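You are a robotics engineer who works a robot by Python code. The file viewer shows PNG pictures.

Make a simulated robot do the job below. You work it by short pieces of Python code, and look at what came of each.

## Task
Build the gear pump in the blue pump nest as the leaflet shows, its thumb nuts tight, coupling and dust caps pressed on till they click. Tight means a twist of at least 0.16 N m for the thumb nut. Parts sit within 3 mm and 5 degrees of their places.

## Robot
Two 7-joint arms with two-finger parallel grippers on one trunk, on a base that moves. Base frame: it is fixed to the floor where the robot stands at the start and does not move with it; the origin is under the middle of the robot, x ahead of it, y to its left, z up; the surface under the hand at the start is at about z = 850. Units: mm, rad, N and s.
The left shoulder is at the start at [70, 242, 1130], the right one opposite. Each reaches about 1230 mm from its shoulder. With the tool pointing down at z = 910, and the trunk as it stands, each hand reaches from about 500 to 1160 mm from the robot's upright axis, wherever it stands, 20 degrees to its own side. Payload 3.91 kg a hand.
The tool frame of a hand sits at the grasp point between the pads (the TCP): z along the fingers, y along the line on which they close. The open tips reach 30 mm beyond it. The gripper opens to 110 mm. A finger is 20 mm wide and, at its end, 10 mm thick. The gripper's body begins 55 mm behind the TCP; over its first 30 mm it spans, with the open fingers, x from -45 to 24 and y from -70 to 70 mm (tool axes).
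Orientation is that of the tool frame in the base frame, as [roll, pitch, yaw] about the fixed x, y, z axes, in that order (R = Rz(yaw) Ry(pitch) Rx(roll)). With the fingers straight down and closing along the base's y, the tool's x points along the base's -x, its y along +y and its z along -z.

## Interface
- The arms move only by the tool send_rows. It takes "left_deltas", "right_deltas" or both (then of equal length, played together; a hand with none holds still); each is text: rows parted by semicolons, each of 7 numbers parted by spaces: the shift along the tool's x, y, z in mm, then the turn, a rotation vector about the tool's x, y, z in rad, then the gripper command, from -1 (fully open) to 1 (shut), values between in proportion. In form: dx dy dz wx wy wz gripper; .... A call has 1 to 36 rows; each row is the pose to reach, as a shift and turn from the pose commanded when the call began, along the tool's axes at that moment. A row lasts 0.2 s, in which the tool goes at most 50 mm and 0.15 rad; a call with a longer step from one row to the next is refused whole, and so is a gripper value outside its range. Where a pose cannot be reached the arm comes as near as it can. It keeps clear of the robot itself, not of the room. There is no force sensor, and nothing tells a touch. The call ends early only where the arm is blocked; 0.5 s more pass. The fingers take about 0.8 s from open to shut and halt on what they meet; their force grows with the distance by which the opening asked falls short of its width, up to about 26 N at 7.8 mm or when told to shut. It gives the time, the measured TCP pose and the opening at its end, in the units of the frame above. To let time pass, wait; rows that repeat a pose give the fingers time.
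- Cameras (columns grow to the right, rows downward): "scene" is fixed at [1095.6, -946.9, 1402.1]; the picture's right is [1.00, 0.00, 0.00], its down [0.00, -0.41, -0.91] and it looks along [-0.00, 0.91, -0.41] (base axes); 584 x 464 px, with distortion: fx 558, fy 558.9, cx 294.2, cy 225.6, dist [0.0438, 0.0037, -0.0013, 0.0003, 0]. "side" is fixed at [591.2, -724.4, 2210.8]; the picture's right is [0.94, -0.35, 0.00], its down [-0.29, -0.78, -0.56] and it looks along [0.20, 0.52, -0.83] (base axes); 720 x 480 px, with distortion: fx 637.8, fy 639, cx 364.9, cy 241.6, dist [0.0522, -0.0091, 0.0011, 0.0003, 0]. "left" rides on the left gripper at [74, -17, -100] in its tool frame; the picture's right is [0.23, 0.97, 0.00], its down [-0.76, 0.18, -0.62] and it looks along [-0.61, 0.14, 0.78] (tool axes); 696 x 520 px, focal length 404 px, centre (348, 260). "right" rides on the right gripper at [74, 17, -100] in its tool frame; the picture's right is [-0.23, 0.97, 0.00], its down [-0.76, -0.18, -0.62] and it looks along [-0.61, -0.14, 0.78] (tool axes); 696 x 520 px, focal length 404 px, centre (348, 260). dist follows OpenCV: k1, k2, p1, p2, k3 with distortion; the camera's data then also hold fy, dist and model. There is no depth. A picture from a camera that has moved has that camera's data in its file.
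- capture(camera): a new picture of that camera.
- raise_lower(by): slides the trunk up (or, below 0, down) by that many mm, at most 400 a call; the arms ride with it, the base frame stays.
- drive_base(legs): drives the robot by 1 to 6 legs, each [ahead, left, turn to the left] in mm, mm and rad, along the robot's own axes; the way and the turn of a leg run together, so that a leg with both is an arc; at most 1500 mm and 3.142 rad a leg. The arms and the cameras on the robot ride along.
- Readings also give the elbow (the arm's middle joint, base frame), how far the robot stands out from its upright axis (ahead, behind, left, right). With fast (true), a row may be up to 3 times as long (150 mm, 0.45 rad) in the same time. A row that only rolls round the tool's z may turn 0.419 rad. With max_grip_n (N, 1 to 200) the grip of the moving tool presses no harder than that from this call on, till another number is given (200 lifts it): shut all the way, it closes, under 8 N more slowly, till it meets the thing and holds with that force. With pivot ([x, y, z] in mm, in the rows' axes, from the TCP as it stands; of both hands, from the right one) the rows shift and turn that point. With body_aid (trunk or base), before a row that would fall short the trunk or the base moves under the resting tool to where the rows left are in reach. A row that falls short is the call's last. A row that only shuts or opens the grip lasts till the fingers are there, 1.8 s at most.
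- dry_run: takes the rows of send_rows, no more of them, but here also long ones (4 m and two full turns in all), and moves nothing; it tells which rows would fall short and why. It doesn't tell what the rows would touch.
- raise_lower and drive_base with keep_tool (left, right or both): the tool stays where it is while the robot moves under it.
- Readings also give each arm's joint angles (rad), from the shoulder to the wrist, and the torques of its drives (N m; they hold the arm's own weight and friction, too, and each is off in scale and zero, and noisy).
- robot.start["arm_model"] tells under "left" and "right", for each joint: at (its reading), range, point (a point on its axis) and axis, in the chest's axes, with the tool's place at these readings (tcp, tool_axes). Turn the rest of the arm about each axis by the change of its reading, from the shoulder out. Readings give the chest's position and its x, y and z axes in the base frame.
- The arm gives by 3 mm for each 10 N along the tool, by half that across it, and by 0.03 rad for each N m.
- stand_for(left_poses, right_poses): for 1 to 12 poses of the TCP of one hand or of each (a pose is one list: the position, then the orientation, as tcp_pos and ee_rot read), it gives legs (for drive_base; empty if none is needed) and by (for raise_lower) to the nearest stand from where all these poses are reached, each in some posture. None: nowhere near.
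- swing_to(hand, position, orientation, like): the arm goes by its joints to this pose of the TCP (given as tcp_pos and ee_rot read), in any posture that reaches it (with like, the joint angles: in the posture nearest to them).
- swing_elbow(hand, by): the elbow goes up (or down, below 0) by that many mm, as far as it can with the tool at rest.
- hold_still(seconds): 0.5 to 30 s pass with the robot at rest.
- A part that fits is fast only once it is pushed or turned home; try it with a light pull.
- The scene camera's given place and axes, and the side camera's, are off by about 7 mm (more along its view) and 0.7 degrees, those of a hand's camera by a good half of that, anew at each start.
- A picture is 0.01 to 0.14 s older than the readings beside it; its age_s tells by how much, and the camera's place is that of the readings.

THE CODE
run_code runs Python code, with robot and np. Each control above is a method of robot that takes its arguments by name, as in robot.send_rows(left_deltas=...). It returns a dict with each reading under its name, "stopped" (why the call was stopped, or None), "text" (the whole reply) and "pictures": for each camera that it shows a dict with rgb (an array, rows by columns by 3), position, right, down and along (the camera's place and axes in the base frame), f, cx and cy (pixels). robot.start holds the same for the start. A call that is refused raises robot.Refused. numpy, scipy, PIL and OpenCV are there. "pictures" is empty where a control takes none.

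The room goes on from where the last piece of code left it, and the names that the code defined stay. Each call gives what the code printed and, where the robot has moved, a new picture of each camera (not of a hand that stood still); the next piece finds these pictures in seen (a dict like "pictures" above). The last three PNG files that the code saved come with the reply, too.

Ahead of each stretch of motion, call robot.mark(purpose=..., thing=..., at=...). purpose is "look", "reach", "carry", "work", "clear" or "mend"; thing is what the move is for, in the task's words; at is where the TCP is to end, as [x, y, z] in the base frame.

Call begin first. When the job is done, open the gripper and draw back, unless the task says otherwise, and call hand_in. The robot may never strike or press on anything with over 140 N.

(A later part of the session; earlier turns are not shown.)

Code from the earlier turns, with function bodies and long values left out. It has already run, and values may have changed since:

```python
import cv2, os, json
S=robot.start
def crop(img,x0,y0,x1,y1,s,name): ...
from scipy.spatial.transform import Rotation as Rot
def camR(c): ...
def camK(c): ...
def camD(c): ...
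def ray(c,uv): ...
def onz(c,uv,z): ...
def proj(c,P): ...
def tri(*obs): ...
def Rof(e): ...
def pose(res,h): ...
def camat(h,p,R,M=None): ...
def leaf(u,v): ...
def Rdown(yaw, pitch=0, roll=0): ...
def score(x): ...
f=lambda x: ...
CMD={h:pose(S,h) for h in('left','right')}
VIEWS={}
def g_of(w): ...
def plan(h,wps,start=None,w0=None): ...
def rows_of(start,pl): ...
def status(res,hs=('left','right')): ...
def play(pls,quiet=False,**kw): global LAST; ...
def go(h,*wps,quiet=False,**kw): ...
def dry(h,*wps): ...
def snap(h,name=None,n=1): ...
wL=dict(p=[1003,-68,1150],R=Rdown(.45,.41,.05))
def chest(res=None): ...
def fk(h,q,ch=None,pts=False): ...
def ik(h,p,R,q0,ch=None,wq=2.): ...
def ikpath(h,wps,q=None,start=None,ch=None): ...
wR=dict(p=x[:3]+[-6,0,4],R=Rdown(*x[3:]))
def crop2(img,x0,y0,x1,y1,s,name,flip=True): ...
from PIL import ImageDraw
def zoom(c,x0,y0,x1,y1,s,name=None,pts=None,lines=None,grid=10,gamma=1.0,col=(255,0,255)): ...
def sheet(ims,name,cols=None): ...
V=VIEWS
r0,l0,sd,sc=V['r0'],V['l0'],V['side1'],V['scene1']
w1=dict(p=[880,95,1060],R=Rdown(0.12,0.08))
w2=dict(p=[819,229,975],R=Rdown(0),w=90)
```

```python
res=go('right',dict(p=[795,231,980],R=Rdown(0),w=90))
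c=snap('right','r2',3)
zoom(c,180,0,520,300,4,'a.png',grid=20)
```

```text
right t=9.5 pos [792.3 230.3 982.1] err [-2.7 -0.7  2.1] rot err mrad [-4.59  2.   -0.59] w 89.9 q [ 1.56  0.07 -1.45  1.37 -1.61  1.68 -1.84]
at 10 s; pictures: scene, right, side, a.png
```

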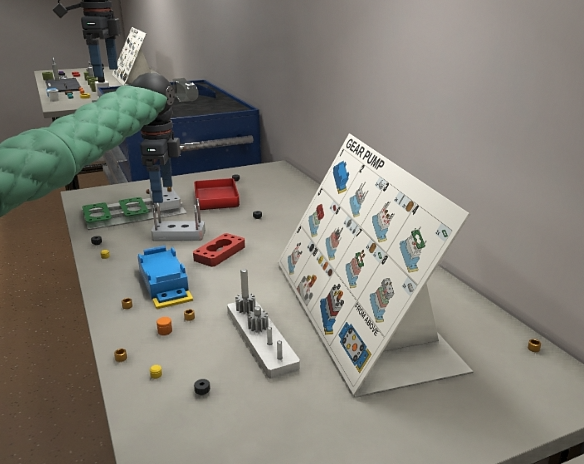

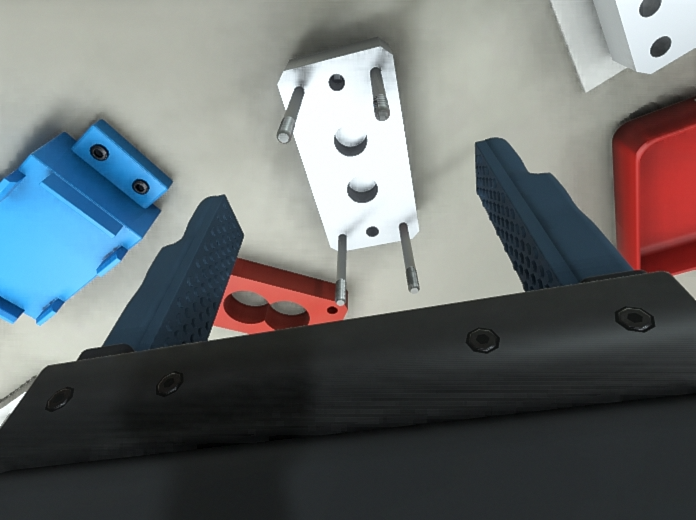

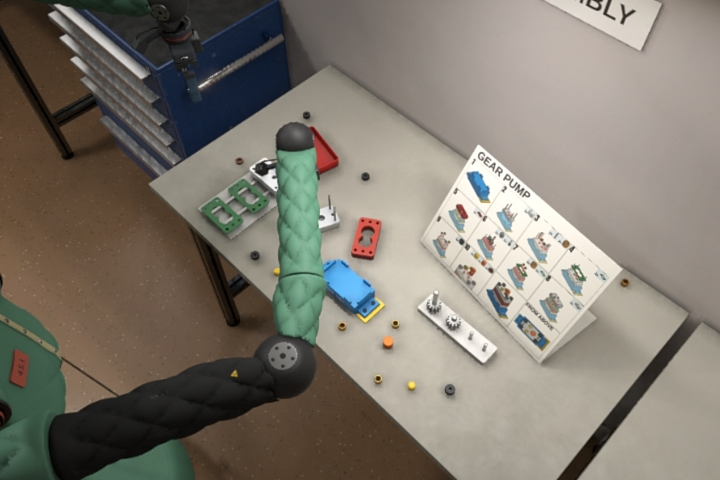

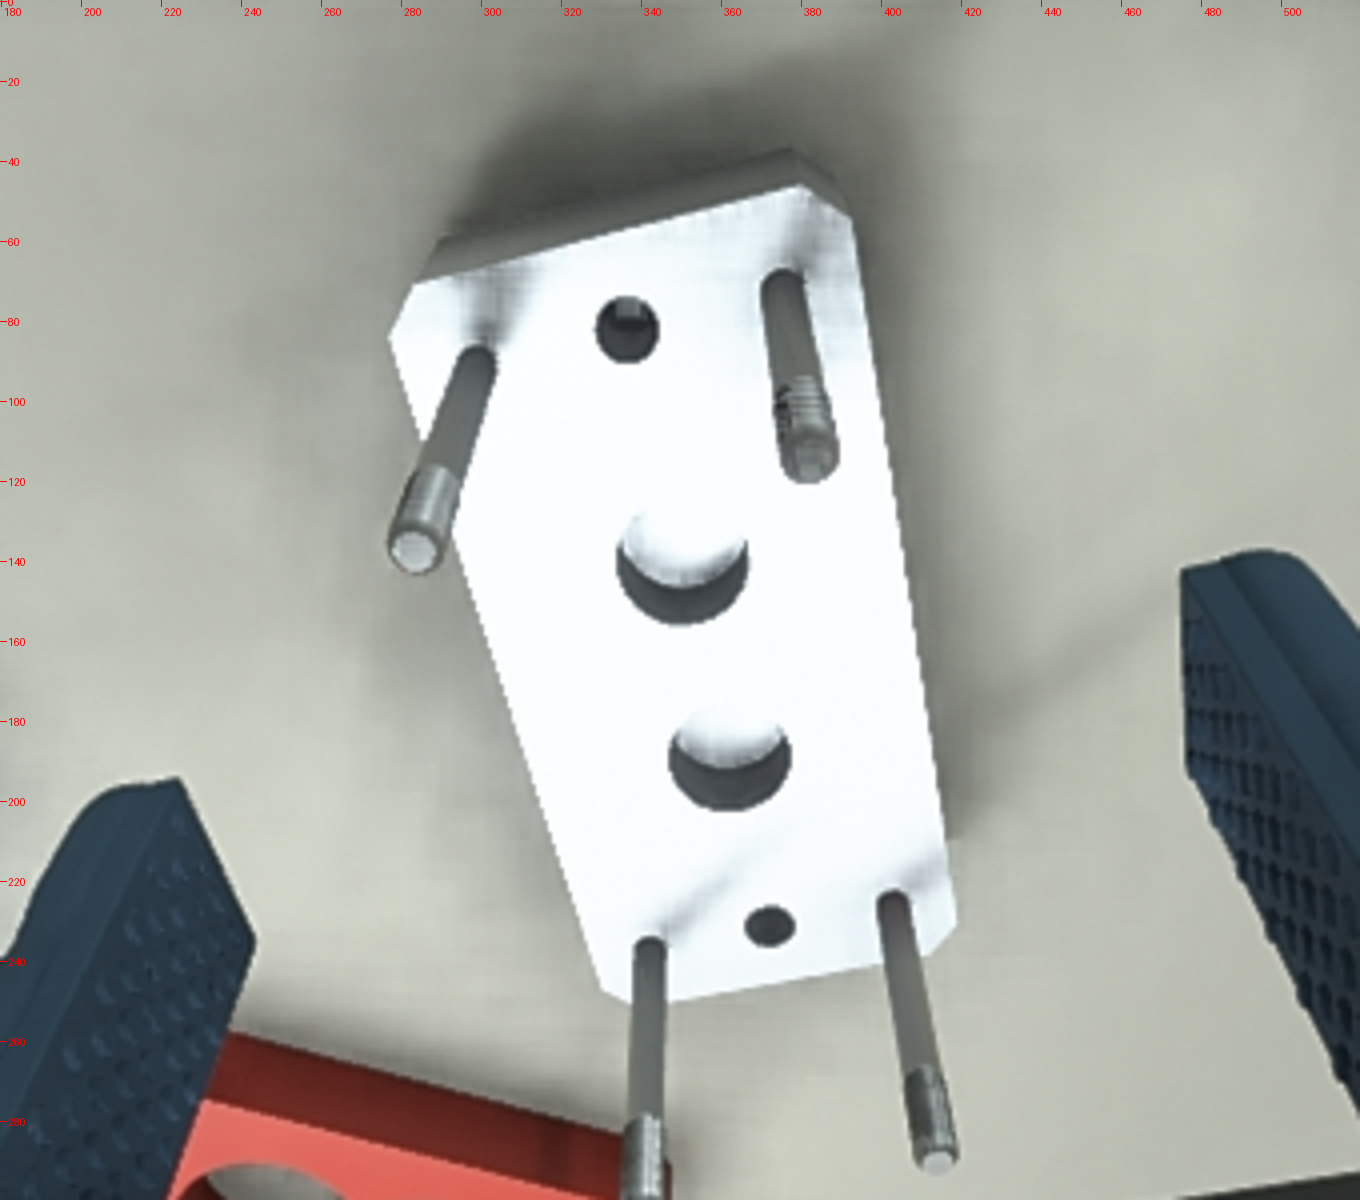

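```python
lib=r'''
from scipy.ndimage import map_coordinates, gaussian_filter
PAR={};PRI={}
def setp(n,v,s=None):
    v=np.atleast_1d(np.array(v,float));PAR[n]=v.copy()
    if s is not None: PRI[n]=(v.copy(),np.broadcast_to(np.array(s,float),v.shape).copy())
def rv(v):
    return cv2.Rodrigues(np.array(v,float))[0]
def Rz(a): c,s=np.cos(a),np.sin(a);return np.array([[c,-s,0],[s,c,0],[0,0,1.]])
def mount(h,P=None):
    P=P or PAR;m=P['m_'+h];t,R=MNOM[h];return t+m[:3],R@rv(m[3:]/1000)
def toolof(v,P=None):
    P=P or PAR;p,R=VIEWS[v]['tool'];d=P.get('v_'+v)
    return (p,R) if d is None else (p+d[:3],rv(d[3:]/1000)@R)
def camof(v,P=None):
    P=P or PAR;c=VIEWS[v];h=c['hand']
    if h in('left','right'):
        p,R=toolof(v,P);t,Rc=mount(h,P);return p+R@t,R@Rc
    m=P['m_'+h];u,_,vt=np.linalg.svd(camR(c));return c['position']+m[:3],u@vt@rv(m[3:]/1000)
def cam(v):
    c=dict(VIEWS[v]);p,R=camof(v);c.update(position=p,right=R[:,0],down=R[:,1],along=R[:,2]);return c
def pj(v,cp,X):
    c=VIEWS[v];Q=(X-cp[0])@cp[1];x=Q[:,0]/Q[:,2];y=Q[:,1]/Q[:,2]
    if 'dist' in c:
        k1,k2,p1,p2,k3=c['dist'];r=x*x+y*y;k=1+k1*r+k2*r*r
        x,y=x*k+2*p1*x*y+p2*(r+2*x*x),y*k+p1*(r+2*y*y)+2*p2*x*y
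    return np.stack([c['f']*x+c['cx'],c.get('fy',c['f'])*y+c['cy']],1)
def frame(o,v,P=None):
    """o: object name; pose = x,y,z,yaw(,tiltx,tilty mrad); 'T:' prefix: given in the tool frame (upright convention)"""
    P=P or PAR
    if o=='tool': return toolof(v,P)
    a=P[o];R=Rz(a[3])
    if len(a)>4: R=rv([a[4]/1000,a[5]/1000,0])@R
    if o.startswith('T:'):
        p,Q=toolof(v,P);Q=Q@np.diag([-1.,1,-1]);return p+Q@a[:3],Q@R
    return a[:3],R
def circ(x,y,z,r,n=20,a0=0,a1=2*np.pi):
    a=a0+(a1-a0)*(np.arange(n)+.5)/n
    return np.stack([x+r*np.cos(a),y+r*np.sin(a),z+0*a],1),np.stack([-np.sin(a),np.cos(a),0*a],1)
def line(a,b,n=10,m=.06):
    a=np.array(a,float);b=np.array(b,float);t=np.linspace(m,1-m,n)[:,None];d=b-a
    return a+d*t,np.tile(d/np.linalg.norm(d),(n,1))
def cyl(x,y,r,z0,z1,eye,n=6):
    d=eye[:2]-[x,y];D=np.linalg.norm(d);a=np.arctan2(d[1],d[0]);b=np.arccos(min(.999,r/D))
    return [line((x+r*np.cos(a+s*b),y+r*np.sin(a+s*b),z0),(x+r*np.cos(a+s*b),y+r*np.sin(a+s*b),z1),n) for s in(-1,1)]
def arc(x,y,z,r,eye,near=True,n=12,m=.12):
    d=eye[:2]-[x,y];D=np.linalg.norm(d);a=np.arctan2(d[1],d[0]);b=np.arccos(min(.999,r/D))
    return circ(x,y,z,r,n,a-b+m,a+b-m) if near else circ(x,y,z,r,n,a+b+m,a+2*np.pi-b-m)
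def octo(L,W,c):
    a,b=L/2,W/2;return np.array([(a,-b+c),(a,b-c),(a-c,b),(-a+c,b),(-a,b-c),(-a,-b+c),(-a+c,-b),(a-c,-b)])
def outline(L,W,c,z):
    o=octo(L,W,c);return [line((*o[i],z),(*o[(i+1)%8],z),[12,2,22,2][i%4],[.05,.3][i%2]) for i in range(8)]
def handmask(v):
    c=VIEWS[v];m=np.zeros(c['rgb'].shape[:2],np.uint8);h=c['hand']
    if h not in('left','right'): return m
    cp=mount(h);w=c['w']/2
    for s in(-1,1):
        for (x,y1,z0,z1) in((11.5,12,-60,33),(12.5,23,-60,10)):
            uv=pj(v,cp,np.array([(a,s*(w+b),z) for a in(-x,x) for b in(-1,y1) for z in(z0,z1)],float))
            cv2.fillConvexPoly(m,cv2.convexHull(uv.round().astype(np.int32)),1)
    pl=[(0,364),(696,262),(696,520),(0,520)] if h=='right' else [(0,275),(696,378),(696,520),(0,520)]
    cv2.fillPoly(m,[np.array(pl)],1);return m
class Ob:
    def __init__(s,v,o,model,sig=.4,skip=None,**kw): s.v,s.o,s.model,s.sig,s.kw,s.skip=v,o,model,sig,kw,skip;s.idx=None
    def pts(s,P,cp=None,tan=False):
        cp=cp or camof(s.v,P);p,R=frame(s.o,s.v,P);L=s.model(P,R.T@(cp[0]-p),**s.kw)
        X=np.concatenate([l[0] for l in L])@R.T+p
        return (X,np.concatenate([l[1] for l in L])@R.T) if tan else X
    def measure(s,rng=3.,thr=4.):
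        c=VIEWS[s.v];cp=camof(s.v);X,T=s.pts(PAR,cp,True);uv=pj(s.v,cp,X);t=pj(s.v,cp,X+.05*T)-uv;t/=np.linalg.norm(t,axis=1,keepdims=True)+1e-12
        n=np.stack([-t[:,1],t[:,0]],1)
        if 'sm' not in c: c['sm']=gaussian_filter(c['rgb'].astype(np.float32),(.5,.5,0))
        mk=handmask(s.v) if s.o!='tool' else np.zeros(c['rgb'].shape[:2],np.uint8)
        for pl in (s.skip or []): cv2.fillPoly(mk,[np.array(pl,np.int32)],1)
        H,W=mk.shape;ok=(uv[:,0]>2)&(uv[:,0]<W-3)&(uv[:,1]>2)&(uv[:,1]<H-3)&((X-cp[0])@cp[1][:,2]>5)
        i=np.clip(uv.round().astype(int),0,[W-1,H-1]);ok&=mk[i[:,1],i[:,0]]==0
        d=np.arange(-rng-1,rng+1.01,.25);pr=0
        for k in(-.8,0,.8):
            q=uv[:,None]+n[:,None]*d[None,:,None]+t[:,None]*k
            pr=pr+np.stack([map_coordinates(c['sm'][...,ch],[q[...,1],q[...,0]],order=1,mode='nearest') for ch in range(3)],-1)/3
        g=np.linalg.norm(pr[:,4:]-pr[:,:-4],axis=2)/np.sqrt(3);dd=d[2:-2]
        pk=(g[:,1:-1]>=g[:,:-2])&(g[:,1:-1]>=g[:,2:]);sc_=np.where(pk,g[:,1:-1]*np.exp(-.5*(dd[1:-1]/(rng*.8))**2),0)
        j=sc_.argmax(1)+1;r=np.arange(len(j));ok&=(g[r,j]>thr)&(sc_.max(1)>0)
        jj=np.clip(j[:,None]+np.arange(-4,5),0,g.shape[1]-1);gw=np.maximum(g[r[:,None],jj]-.55*g[r,j][:,None],0)
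        off=(gw*dd[jj]).sum(1)/(gw.sum(1)+1e-9)
        s.idx=np.where(ok)[0];s.m=(uv+n*off[:,None])[ok];s.n=n[ok];s.wt=np.minimum(1,g[r,j]/12.)[ok]
    def res(s,P,cp):
        return ((pj(s.v,cp,s.pts(P,cp)[s.idx])-s.m)*s.n).sum(1)*s.wt/s.sig
class Pt:
    def __init__(s,v,o,fn,uv,sig=.4): s.v,s.o,s.fn,s.m,s.sig=v,o,fn,np.array(uv,float).reshape(-1,2),sig
    def measure(s,*a): pass
    def pts(s,P,cp=None):
        X=np.array(s.fn(P) if callable(s.fn) else s.fn,float).reshape(-1,3)
        if s.o is None: return X
        p,R=frame(s.o,s.v,P);return X@R.T+p
    def res(s,P,cp): return ((pj(s.v,cp,s.pts(P))-s.m)/s.sig).ravel()
class Spy(dict):
    def __init__(s,d): dict.__init__(s,d);s.used=set()
    def __getitem__(s,k): s.used.add(k);return dict.__getitem__(s,k)
    def get(s,k,d=None): s.used.add(k);return dict.get(s,k,d)
def fit(obs,free,rngs=(4,2.5,1.5),show=True,thr=4.,it=6):
    free=[f for f in dict.fromkeys(free) if f in PAR];off={};N=0
    for f in free: off[f]=N;N+=len(PAR[f])
    for rg in rngs:
        if rg:
            for o in obs:o.measure(rg,thr)
        for _ in range(it):
            A=np.zeros((N,N));b=np.zeros(N)
            for o in obs:
                P=Spy(PAR);r=o.res(P,camof(o.v,P))
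                if not len(r): continue
                w=1/(1+(r/(1.2 if isinstance(o,Ob) else 3))**2) if (rg or 0)<3 else 1/np.sqrt(1+(r/2)**2)
                if isinstance(o,Ob): w=w*.35
                cols=[];J=[]
                for f in free:
                    if f in P.used:
                        for k in range(len(PAR[f])):
                            if f in PRI and PRI[f][1][k]<1e-5: continue
                            Q=dict(PAR);Q[f]=PAR[f].copy();Q[f][k]+=1e-4
                            J.append((o.res(Q,camof(o.v,Q))-r)/1e-4);cols.append(off[f]+k)
                if cols:
                    J=np.array(J);A[np.ix_(cols,cols)]+=(J*w)@J.T;b[cols]+=(J*w)@r
            for f in free:
                i=np.arange(len(PAR[f]))+off[f]
                if f in PRI: m,sg=PRI[f];A[i,i]+=1/sg**2;b[i]+=(PAR[f]-m)/sg**2
                else: A[i,i]+=1e-4
            dx=-np.linalg.solve(A,b)
            for f in free: PAR[f]=PAR[f]+dx[off[f]:off[f]+len(PAR[f])]
            if np.abs(dx).max()<2e-3:break
    sd=np.sqrt(np.diag(np.linalg.inv(A)))
    if show:
        for f in free:
            if show is True or any(f.startswith(x) for x in show): print(f,np.round(PAR[f],3).tolist(),'+-',np.round(sd[off[f]:off[f]+len(PAR[f])],2).tolist())
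        print(' | '.join('%s/%s n%d %.2f'%(o.v,o.o,len(r),np.median(np.abs(r))*o.sig if len(r) else 0) for o in obs[-14:] for r in [o.res(PAR,camof(o.v))]))
def draw(obs,v,name=None,s=None,box=None,gamma=1.,pad=14,size=900):
    cp=camof(v);L=[(o,pj(v,cp,o.pts(PAR,cp))) for o in obs if o.v==v]
    H,W=VIEWS[v]['rgb'].shape[:2]
    if box is None:
        a=np.concatenate([u for o,u in L]);box=(max(0,a[:,0].min()-pad),max(0,a[:,1].min()-pad),min(W,a[:,0].max()+pad),min(H,a[:,1].max()+pad))
    x0,y0,x1,y1=map(int,box);s=s or max(1,min(12,int(size/max(x1-x0,y1-y0))))
    im=zoom(VIEWS[v],x0,y0,x1,y1,s,gamma=gamma,grid=20 if s<6 else 10);d=ImageDraw.Draw(im)
    for o,u in L:
        for p in u:
            X,Y=(p[0]-x0+.5)*s-.5,(p[1]-y0+.5)*s-.5;d.ellipse([X-1.2,Y-1.2,X+1.2,Y+1.2],fill=(255,0,255))
    if name: im.save(name)
    return im
def addview(v,sp=.25,sr=.8): setp('v_'+v,np.zeros(6),[sp]*3+[sr]*3)
'''
exec(lib)
def _mn(s):
    al=np.array([-0.6072,-s*0.1423,0.7817]);al/=np.linalg.norm(al);rt=np.array([-s*0.2282,0.9736,0]);rt-=al*(al@rt);rt/=np.linalg.norm(rt)
    return np.array([74.,s*17.3,-100]),np.stack([rt,np.cross(al,rt),al],1)
MNOM={'right':_mn(1),'left':_mn(-1)}
for h in('left','right'): setp('m_'+h,np.zeros(6),[3,3,3,6,6,6])
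for h in('scene','side'): setp('m_'+h,np.zeros(6),[8,8,8,12,12,12])
for v in('r0','r1','r2','l0','leafR','leafL'): addview(v)
setp('zt',[850],5)
setp('plate',[114,59,5],2);setp('holes',[45.7,19.5,15.2,45.7],2)
setp('basedim',[22,3.8,8.2,2.5,60],[3,1,1,1,3])
def m_base(P,eye,studs=True,bottom=True):
    L,W,c=P['plate'];sx,sy,bx,dx=P['holes'];t,rd,rb,rs,hs=P['basedim']
    out=outline(L,W,c,t)+[circ(s*dx,0,t,rd,16) for s in(-1,1)]+[circ(s*bx,0,t,rb,24) for s in(-1,1)]
    if studs:
        for a in(-1,1):
            for b in(-1,1):
                out+=cyl(a*sx,b*sy,rs,t+2,t+hs-3,eye,8)+[arc(a*sx,b*sy,t,rs,eye,True,5),arc(a*sx,b*sy,t+hs-.8,rs,eye,False,5)]
    return out
setp('housdim',[20,3.5,3.8,18],[3,1,1,2])
def m_hous(P,eye,key='housdim',z=None):
    L,W,c=P['plate'];sx,sy,bx,dx=P['holes'];t,rs,rd,rc=P[key];z=t if z is None else z
    b=np.arccos(bx/rc)+.1
    return outline(L,W,c,z)+[circ(s*dx,0,z,rd,14) for s in(-1,1)]+[circ(a*sx,s*sy,z,rs,14) for a in(-1,1) for s in(-1,1)]+[circ(-bx,0,z,rc,26,b,2*np.pi-b),circ(bx,0,z,rc,26,-np.pi+b,np.pi-b)]
setp('nestdim',[123,69,30],[3,3,3])
def m_nest(P,eye):
    L,W,H=P['nestdim'];a,b=L/2,W/2;out=[]
    for s in(-1,1):
        out+=[line((-20,s*b,H),(20,s*b,H),10)]
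        for u in(-1,1): out+=[line((u*(a-11),s*b,H),(u*a,s*b,H),4,.15),line((u*a,s*(b-11),H),(u*a,s*b,H),4,.15)]
    return out
a=onz(cam('r1'),(354,84),870);b=onz(cam('r1'),(460.5,138),870);print(a,b)
setp('hous',[*(a+b)[:2]/2,850,np.arctan2(*(b-a)[[1,0]])])
a=onz(cam('r2'),(336.7,82),872);b=onz(cam('r2'),(372.2,231.2),872);print(a,b)
setp('base',[*(a+b)[:2]/2,850,np.arctan2(*(b-a)[[1,0]])])
setp('nest',[825,19,850,-1.155])
setp('tip',[30,10,0],[1,.5,.5])
def fing(v,uv,which=(0,1,2,3)):
    w=VIEWS[v]['w']/2
    return Pt(v,'tool',lambda P:np.array([(a*P['tip'][1],b*(w+P['tip'][2]),P['tip'][0]) for b in(-1,1) for a in(1,-1)])[list(which)],uv,.4)
FO=[fing('r0',[(199.4,199.3),(220.7,240.7),(504.6,136.0),(503.5,186.3)]),fing('l0',[(193.2,138.7),(193.3,189.5),(508,205),(484.3,247)]),
    fing('r2',[(224.2,193.7),(243.8,235.3),(474.3,142.2),(475.8,192.3)])]
def hp(k): return lambda P:[[(-P['holes'][3],0,P['basedim'][0]),(-P['holes'][2],0,P['basedim'][0]),(P['holes'][2],0,P['basedim'][0]),(P['holes'][3],0,P['basedim'][0])][i] for i in k]
def hh(k): return lambda P:[[(-P['holes'][3],0,P['housdim'][0]),(P['holes'][3],0,P['housdim'][0]),(-P['holes'][0],-P['holes'][1],P['housdim'][0]),(P['holes'][0],P['holes'][1],P['housdim'][0])][i] for i in k]
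def nc(k): return lambda P:[[(-P['nestdim'][0]/2,-P['nestdim'][1]/2,P['nestdim'][2]),(-P['nestdim'][0]/2,P['nestdim'][1]/2,P['nestdim'][2]),(P['nestdim'][0]/2,P['nestdim'][1]/2,P['nestdim'][2]),(P['nestdim'][0]/2,-P['nestdim'][1]/2,P['nestdim'][2])][i] for i in k]
PO=[Pt('r0','base',hp([0,1,2,3]),[(670.8,76.2),(662,111.8),(653.7,144),(646.5,173.4)],.6),Pt('r2','base',hp([0,1,2,3]),[(336.7,82),(350.3,140.5),(362.2,189),(372.2,231.2)],.6),Pt('l0','base',hp([0,1]),[(82,129.2),(87.3,155.6)],.6),
 Pt('side1','base',hp([1,2]),[(309.8,221),(321,217.6)],.6),Pt('scene1','base',hp([1,2]),[(171.3,225.8),(184.6,225.5)],.6),
 Pt('r1','hous',hh([0,1,2,3]),[(354,84),(460.5,138),(342,108.5),(477,116)],1),Pt('r0','hous',hh([0,2]),[(506.5,224),(496.3,237.8)],.6),
 Pt('side1','hous',hh([0,1,2,3]),[(362.6,250.8),(369.8,221.5),(370.2,252),(362.4,220.3)],.6),Pt('scene1','hous',hh([0,1,2,3]),[(204.8,253),(232.3,236.7),(212.1,255.1),(225.5,234.9)],.6),
 Pt('r0','nest',nc([0,1,2,3]),[(471,120.5),(503.3,178),(394.5,239.8),(357,195.5)],.6),Pt('scene1','nest',nc([3,2]),[(150.2,283.5),(186.5,275.8)],1)]
for o in('base','hous','nest'): PRI[o]=(PAR[o].copy(),np.array([20,20,1e-6,1]))
FREE=['m_right','m_left','m_scene','m_side','v_r0','v_r1','v_r2','v_l0','base','hous','nest','holes','basedim','housdim','nestdim','tip']
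fit(FO+PO,FREE,rngs=(0,0))
EO=[Ob(v,'base',m_base) for v in('r0','r1','r2','l0')]+[Ob(v,'hous',m_hous) for v in('r0','r1','r2','l0','side1','scene1')]+[Ob(v,'nest',m_nest) for v in('r0','r1','r2','side1','scene1')]
draw(EO,'r2','a.png',size=1500);draw(EO,'r1','b.png',size=1500)
```

```text
[897.61  96.56 870.  ] [946.61 172.94 870.  ]
[770.85 229.03 872.  ] [862.07 228.95 872.  ]
m_right [-1.593, -0.529, -1.988, -4.575, -0.844, -8.514] +- [0.55, 0.5, 1.04, 2.64, 2.86, 1.08]
m_left [-3.578, -0.669, 2.766, 0.895, -1.905, 2.086] +- [0.5, 0.36, 1.0, 2.27, 1.92, 1.23]
m_scene [-2.248, -1.653, -0.941, -2.068, -0.496, 5.263] +- [6.06, 5.97, 6.6, 5.11, 4.73, 8.01]
m_side [0.994, 0.361, 0.973, 3.44, 3.941, 1.461] +- [7.34, 7.07, 7.32, 4.51, 4.51, 7.25]
v_r0 [0.035, -0.12, 0.019, -0.332, -0.162, -0.22] +- [0.24, 0.24, 0.25, 0.78, 0.77, 0.77]
v_r1 [-0.108, 0.161, -0.031, 0.331, 0.217, 0.065] +- [0.24, 0.24, 0.25, 0.78, 0.78, 0.8]
v_r2 [0.092, -0.038, 0.02, -0.044, -0.087, 0.009] +- [0.24, 0.24, 0.25, 0.8, 0.79, 0.8]
v_l0 [-0.019, -0.001, -0.011, 0.027, 0.083, -0.063] +- [0.25, 0.25, 0.25, 0.79, 0.79, 0.79]
base [820.06, 227.322, 850.0, 0.006] +- [0.76, 0.44, 0.0, 0.0]
hous [925.81, 134.228, 850.0, 0.999] +- [0.95, 0.6, 0.0, 0.01]
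nest [828.882, 17.286, 850.0, -1.148] +- [1.11, 0.71, 0.0, 0.0]
holes [45.821, 19.517, 15.256, 46.072] +- [0.47, 0.5, 0.21, 0.26]
basedim [22.111, 3.8, 8.2, 2.5, 60.0] +- [1.37, 1.0, 1.0, 1.0, 3.0]
housdim [18.619, 3.5, 3.8, 18.0] +- [1.48, 1.0, 1.0, 2.0]
nestdim [124.486, 68.985, 31.623] +- [0.77, 0.7, 1.69]
tip [29.842, 9.709, 0.523] +- [0.87, 0.07, 0.31]
r0/tool n8 0.09 | l0/tool n8 0.24 | r2/tool n8 0.25 | r0/base n8 0.09 | r2/base n8 0.11 | l0/base n4 0.16 | side1/base n4 0.04 | scene1/base n4 0.10 | r1/hous n8 0.52 | r0/hous n4 0.46 | side1/hous n8 0.07 | scene1/hous n8 0.06 | r0/nest n8 0.19 | scene1/nest n4 0.23
at 10 s; pictures: a.png, b.png
```

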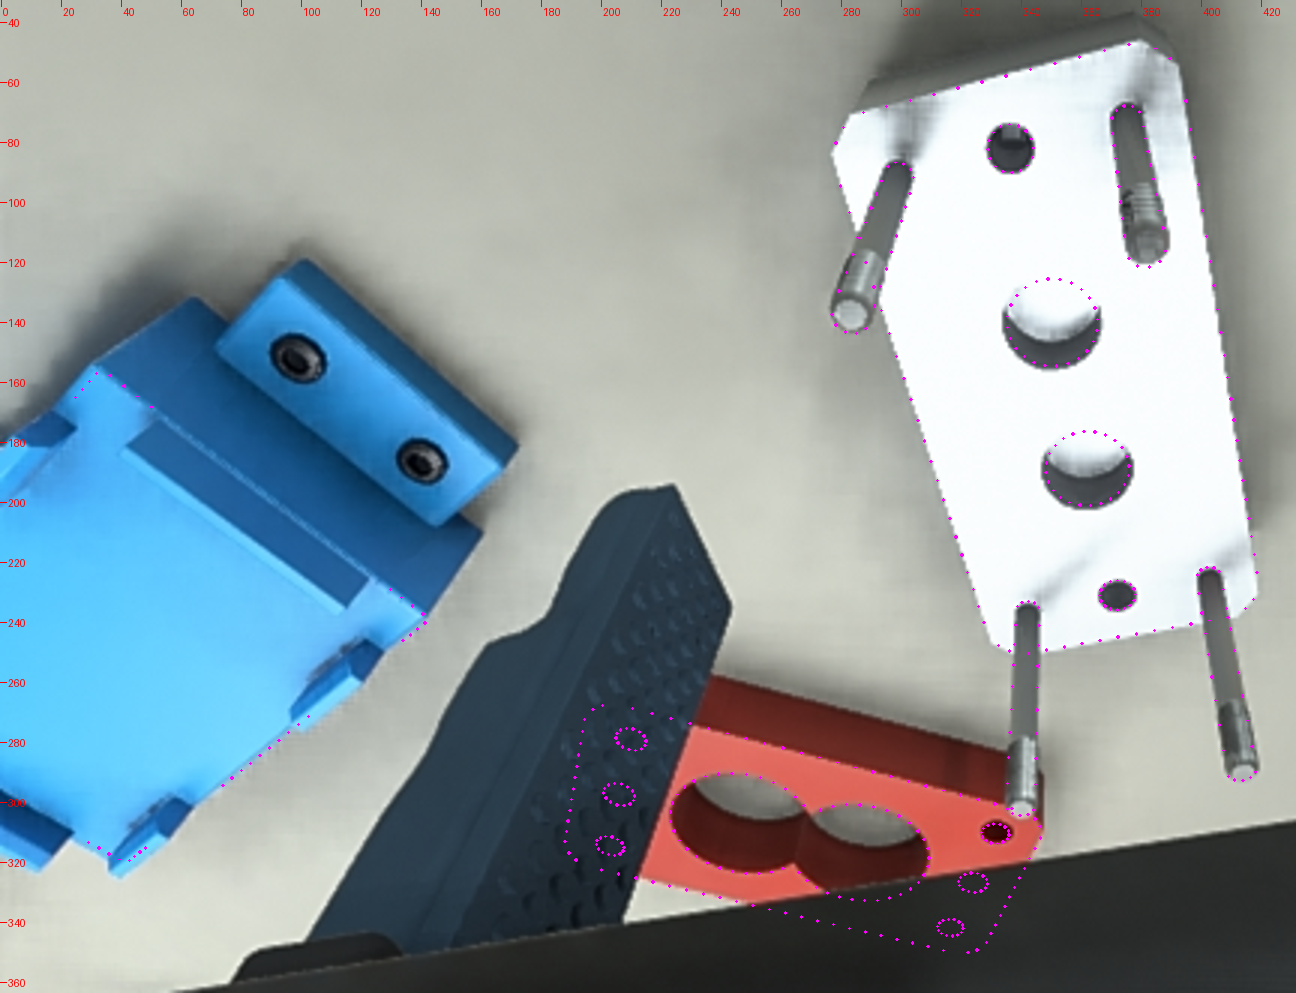

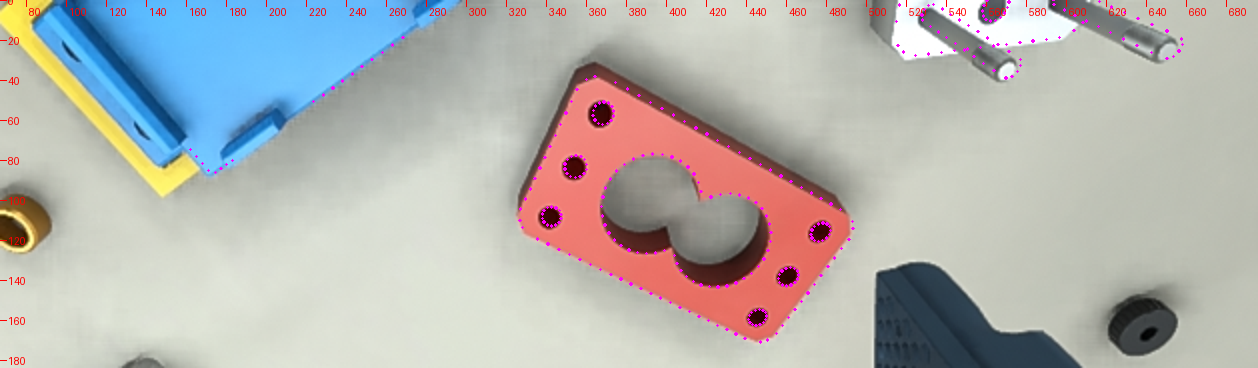

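```python
import time
t0=time.time()
for o in PO:o.sig=1.5
fit(FO+PO+EO,FREE+['plate'],rngs=(3,2,1.5))
print(time.time()-t0)
draw(EO,'r2','a.png',size=1500);draw(EO,'r1','b.png',size=1500);draw(EO,'r0','c.png',size=1500)
```

```text
m_right [-1.817, -1.075, -2.045, -3.071, 1.861, -7.162] +- [0.46, 0.21, 0.93, 1.27, 1.12, 0.78]
m_left [-3.632, -0.604, 2.848, 0.381, -2.218, 2.103] +- [0.45, 0.27, 0.91, 1.76, 1.34, 1.12]
m_scene [-2.591, 0.617, -0.873, -2.563, -0.652, 5.023] +- [4.68, 2.77, 4.5, 3.11, 3.64, 3.68]
m_side [3.87, 1.677, 0.806, 2.52, 2.378, -0.774] +- [5.92, 4.89, 6.27, 3.85, 3.97, 3.83]
v_r0 [0.003, -0.454, 0.072, -1.149, -0.393, -0.967] +- [0.22, 0.23, 0.23, 0.68, 0.69, 0.59]
v_r1 [-0.436, 0.677, 0.117, 1.504, 0.741, 0.13] +- [0.2, 0.2, 0.2, 0.7, 0.72, 0.64]
v_r2 [0.46, -0.204, -0.188, -0.125, -0.244, 0.387] +- [0.2, 0.21, 0.21, 0.69, 0.71, 0.62]
v_l0 [-0.03, -0.022, -0.01, 0.033, 0.074, -0.103] +- [0.25, 0.25, 0.25, 0.79, 0.79, 0.79]
base [820.089, 227.309, 850.0, 0.007] +- [0.51, 0.23, 0.0, 0.0]
hous [925.26, 134.753, 850.0, 1.008] +- [0.58, 0.26, 0.0, 0.0]
nest [828.653, 17.294, 850.0, -1.143] +- [0.56, 0.29, 0.0, 0.0]
holes [45.996, 19.516, 15.29, 45.974] +- [0.07, 0.04, 0.07, 0.09]
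basedim [22.783, 3.907, 8.949, 2.663, 59.266] +- [0.99, 0.06, 0.06, 0.03, 0.24]
housdim [18.599, 3.92, 3.895, 17.697] +- [1.0, 0.06, 0.09, 0.06]
nestdim [125.495, 69.376, 31.981] +- [0.3, 0.18, 0.99]
tip [29.653, 9.691, 0.418] +- [0.84, 0.07, 0.3]
plate [114.123, 58.205, 5.109] +- [0.18, 0.11, 0.14]
r1/base n71 0.17 | r2/base n244 0.11 | l0/base n79 0.28 | r0/hous n67 0.16 | r1/hous n212 0.10 | r2/hous n67 0.06 | l0/hous n2 0.09 | side1/hous n212 0.15 | scene1/hous n211 0.10 | r0/nest n45 0.16 | r1/nest n18 0.15 | r2/nest n28 0.23 | side1/nest n52 0.08 | scene1/nest n52 0.21
8.27613878250122
at 10 s; pictures: a.png, b.png, c.png
```

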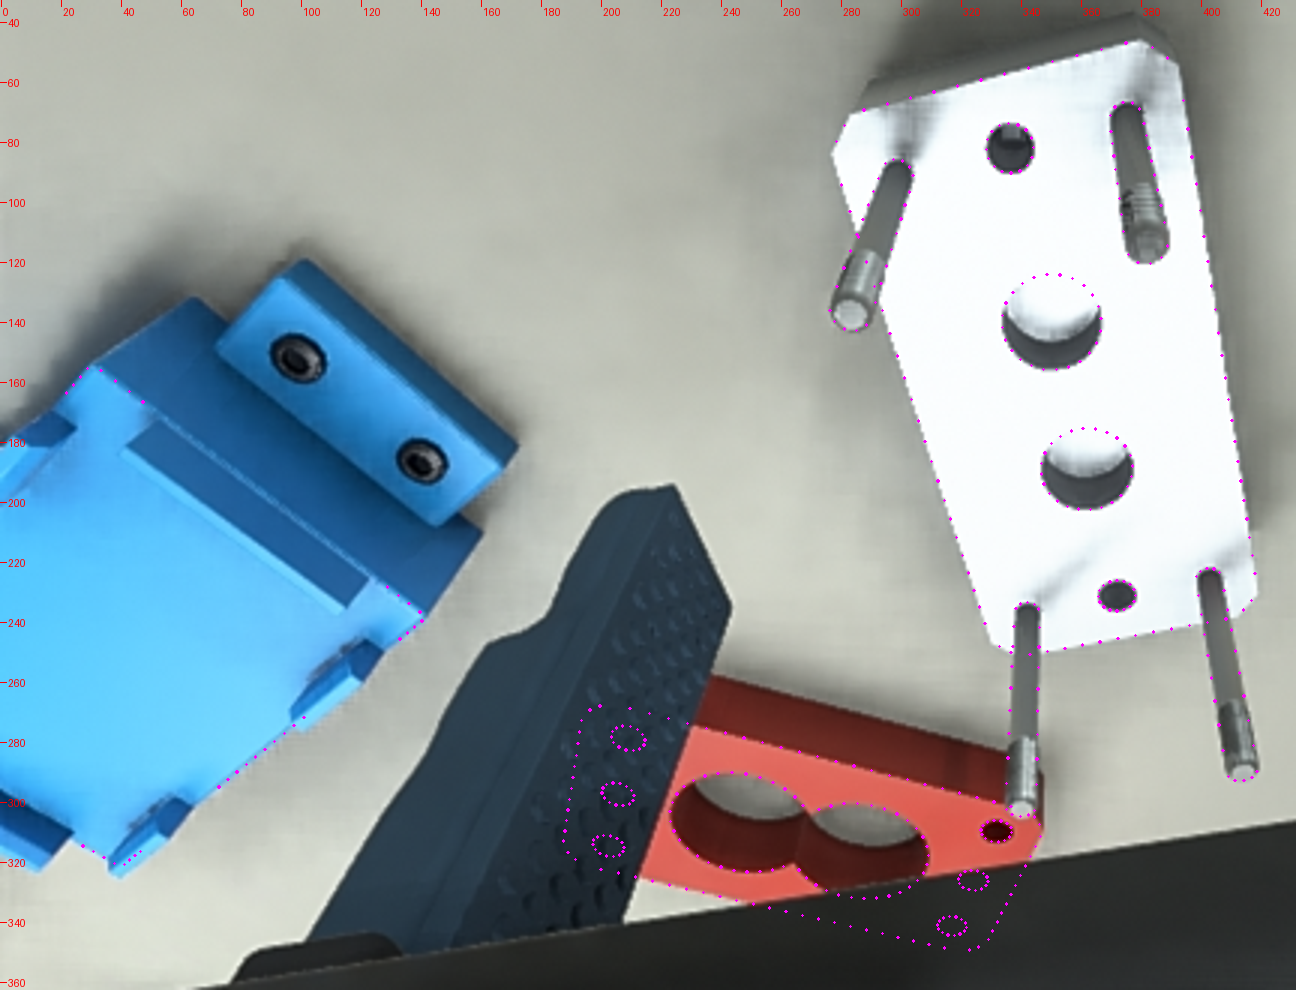

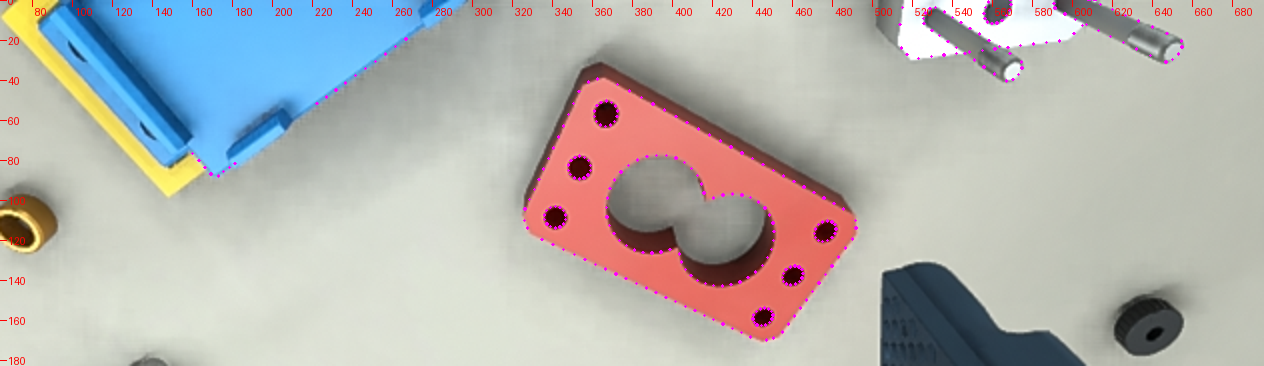

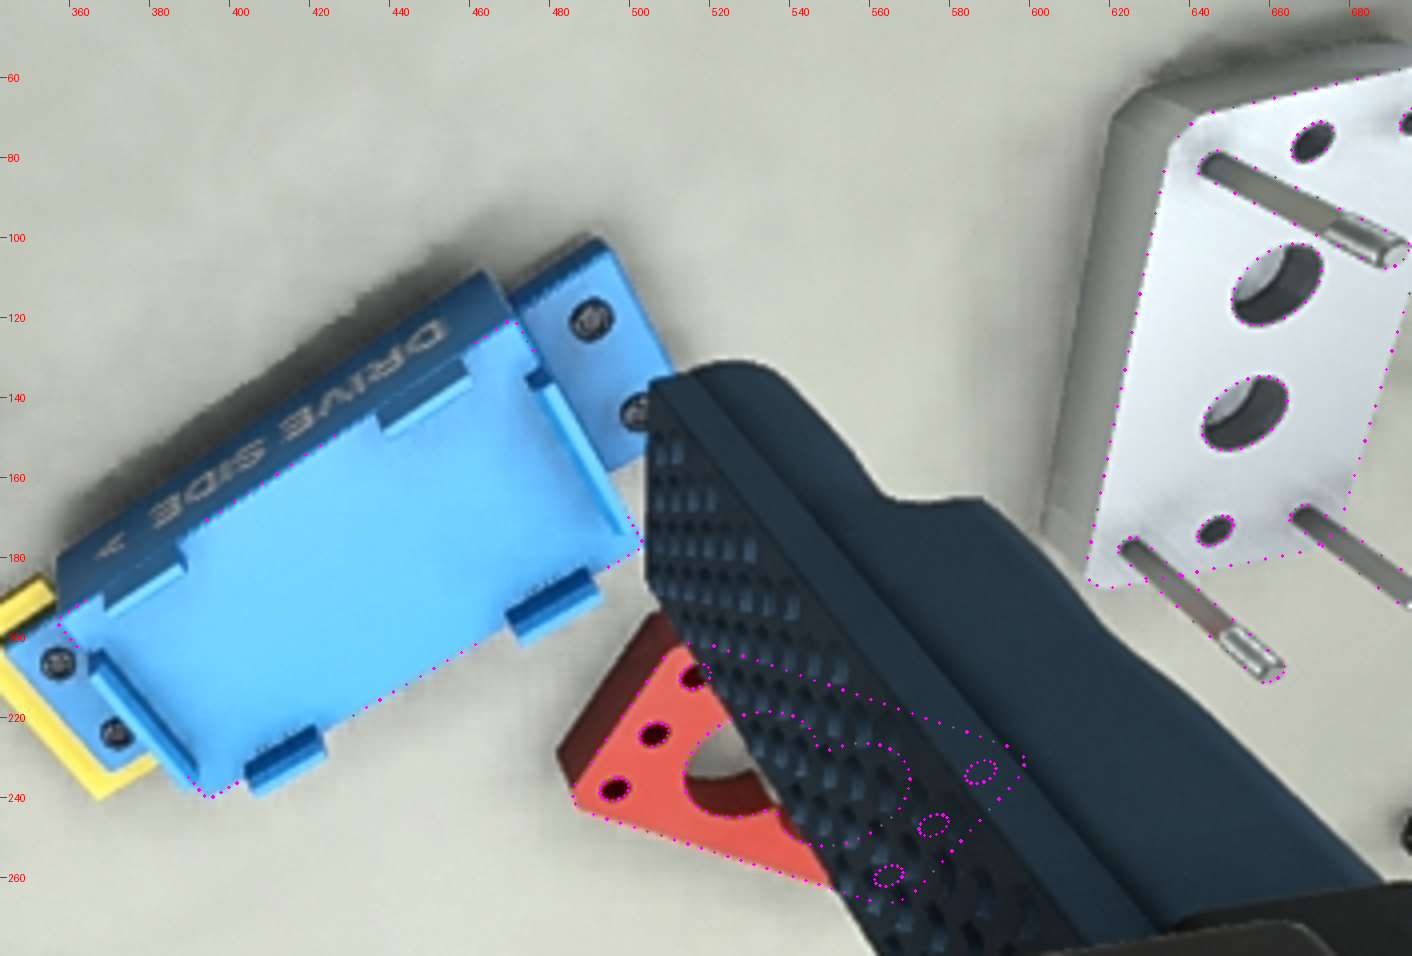

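```python
def recal(h,dp,dr=(0,0,0)):
    p,R=CMD[h];CMD[h]=(p+np.array(dp,float),rv(np.array(dr,float)/1000)@R)
recal('right',(-1.5,-2.1,2.2),(-1.6,1.1,-0.9))
LOG=[]
_status=status
def status(res,hs=('left','right')):
    _status(res,hs)
    for h in hs: LOG.append((h,res['time'],CMD[h],pose(res,h),np.array(res[h+'_joint angles']),np.array(res[h+'_joint torques'])))
res=go('right',dict(p=[820.1,227.3,945],R=Rdown(0.007),w=78,v=25),dict(p=[820.1,227.3,889.5],v=20,hold=1))
c=snap('right','r3',2)
res=go('right',dict(w=0,hold=1))
c=snap('right','r4',3)
sheet([zoom(V['r3'],200,0,520,330,2),zoom(V['r4'],200,0,520,330,2)],'a.png')
```

```text
right t=12.0 pos [821.  227.7 890.2] err [0.9 0.4 0.7] rot err mrad [0.59 0.   1.59] w 78.0 q [ 1.48  0.06 -1.51  1.29 -1.68  1.58 -1.92]
right t=13.0 pos [820.1 229.3 888.5] err [ 0.  2. -1.] rot err mrad [-0.59 -0.    1.59] w 58.0 q [ 1.48  0.06 -1.51  1.29 -1.68  1.58 -1.92]
at 13 s; pictures: scene, right, side, a.png
```

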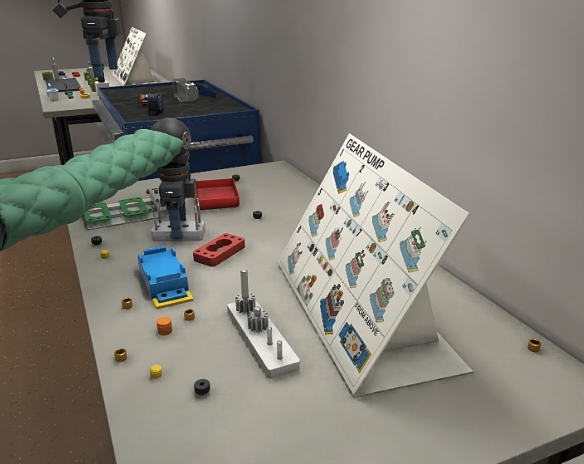

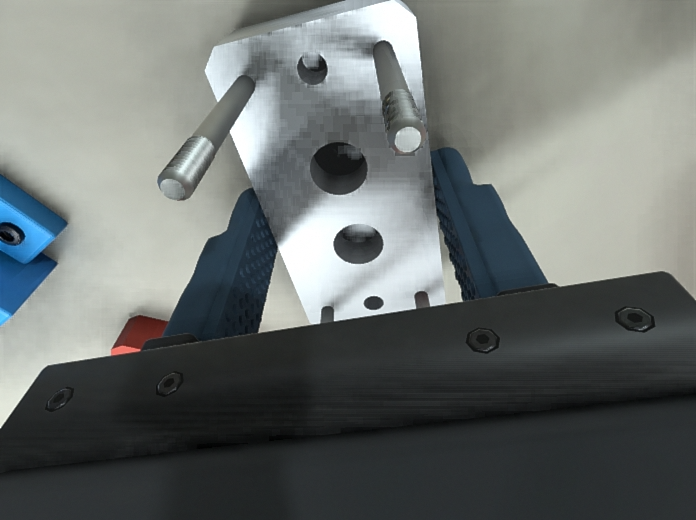

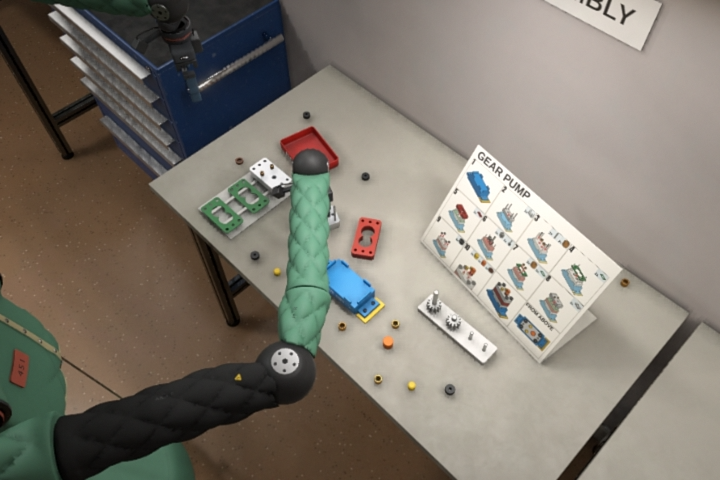

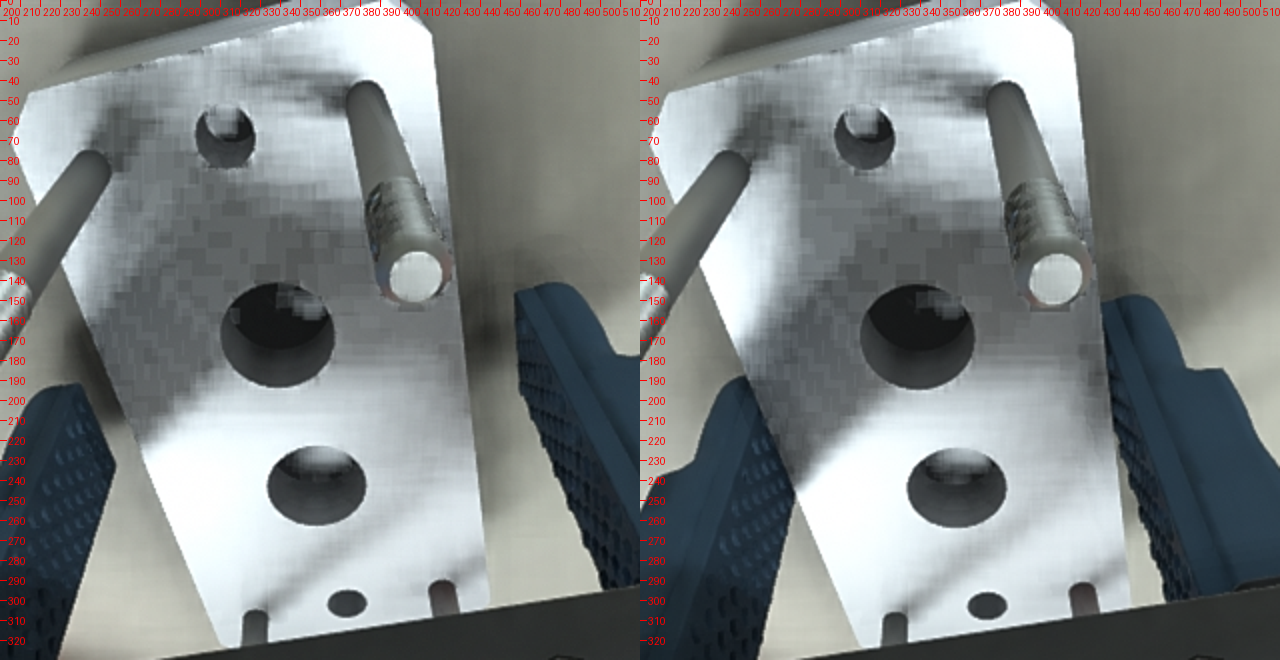

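```python
dp=np.array((-1.5,-2.1,2.2));dR=rv(np.array((-1.6,1.1,-.9))/1000)
for v,(p,R) in dict(r0=pose(S,'right'),leafR=(wR['p'],wR['R']),leafL=(wL['p'],wL['R']),r1=(w1['p'],w1['R']),r2=([795,231,980],Rdown(0))).items():
    V[v]['cmd']=(np.array(p)+dp,dR@R);V[v]['read']=V[v]['tool']
for v in('r3','r4'): V[v]['cmd']=CMD['right'];V[v]['read']=V[v]['tool']
for v in('r0','r1','r2','r3','r4'): V[v]['tool']=V[v]['cmd'];addview(v,1.0,2.5)
FO.append(fing('r3',[(239.2,191),(257.6,232.3),(457.3,145.6)],(0,1,2)))
EO.append(Ob('r3','base',m_base))
FREE+=['v_r3','plate']
fit(FO+PO+EO,FREE,rngs=(4,2,1.5))
for v in('r0','r1','r2','r3'):
    p,R=toolof(v);print(v,'vs cmd',p-V[v]['cmd'][0],1000*Rot.from_matrix(R@V[v]['cmd'][1].T).as_rotvec(),'vs read',p-V[v]['read'][0],1000*Rot.from_matrix(R@V[v]['read'][1].T).as_rotvec())
draw(EO,'r3','a.png',box=(140,0,480,330),size=1400)
```

```text
m_right [-1.233, -0.867, -2.459, -3.919, 1.528, -8.561] +- [0.43, 0.28, 0.94, 1.6, 1.64, 0.88]
m_left [-3.216, -0.723, 2.416, 1.03, -2.146, 2.206] +- [0.43, 0.31, 0.91, 2.06, 1.69, 1.15]
m_scene [-2.691, -2.551, -0.369, -1.973, -0.326, 4.385] +- [4.76, 3.34, 4.51, 3.1, 3.72, 3.73]
m_side [2.3, -1.793, 3.265, 3.322, 2.601, -1.556] +- [5.99, 5.14, 6.39, 3.86, 3.99, 4.01]
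v_r0 [0.775, 0.564, -0.826, 0.686, -0.743, -1.028] +- [0.64, 0.73, 0.68, 1.7, 1.72, 1.35]
v_r1 [0.306, -0.813, 0.528, -0.664, 0.342, -0.992] +- [0.57, 0.6, 0.53, 1.86, 1.78, 1.42]
v_r2 [-0.907, 0.784, -0.351, -1.27, 0.918, 0.429] +- [0.5, 0.51, 0.52, 1.51, 1.6, 1.3]
v_l0 [-0.05, -0.015, -0.009, 0.041, 0.085, -0.112] +- [0.25, 0.25, 0.25, 0.79, 0.79, 0.79]
base [819.645, 227.077, 850.0, 0.007] +- [0.68, 0.5, 0.0, 0.0]
hous [925.232, 134.349, 850.0, 1.008] +- [0.8, 0.54, 0.0, 0.0]
nest [828.415, 16.386, 850.0, -1.143] +- [0.72, 0.62, 0.0, 0.0]
holes [46.117, 19.557, 15.346, 46.078] +- [0.11, 0.05, 0.06, 0.11]
basedim [22.738, 3.997, 9.1, 2.712, 59.407] +- [1.06, 0.04, 0.04, 0.02, 0.21]
housdim [18.448, 3.936, 3.908, 17.762] +- [1.08, 0.06, 0.09, 0.07]
nestdim [125.927, 69.601, 31.743] +- [0.39, 0.22, 1.07]
tip [30.171, 9.738, 0.813] +- [0.84, 0.07, 0.25]
v_r3 [0.606, -0.219, 0.649, 0.986, -1.129, 0.604] +- [0.52, 0.51, 0.55, 1.63, 1.61, 1.43]
plate [114.403, 58.333, 5.072] +- [0.26, 0.14, 0.1]
r2/base n244 0.16 | l0/base n84 0.26 | r0/hous n65 0.12 | r1/hous n212 0.10 | r2/hous n67 0.07 | l0/hous n3 0.30 | side1/hous n212 0.16 | scene1/hous n211 0.11 | r0/nest n45 0.11 | r1/nest n18 0.05 | r2/nest n28 0.19 | side1/nest n52 0.07 | scene1/nest n52 0.21 | r3/base n198 0.12
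r0 vs cmd [ 0.78  0.56 -0.83] [ 0.69 -0.74 -1.03] vs read [-0.72 -1.54  1.37] [-0.91  0.36 -1.93]
r1 vs cmd [ 0.31 -0.81  0.53] [-0.66  0.34 -0.99] vs read [-0.69  0.79  0.53] [-0.45 -0.35 -1.36]
r2 vs cmd [-0.91  0.78 -0.35] [-1.27  0.92  0.43] vs read [ 0.29 -0.62 -0.25] [1.72 0.02 0.12]
r3 vs cmd [ 0.61 -0.22  0.65] [ 0.99 -1.13  0.6 ] vs read [-0.29 -0.62 -0.05] [ 0.39 -1.13 -0.99]
at 13 s; pictures: a.png
```

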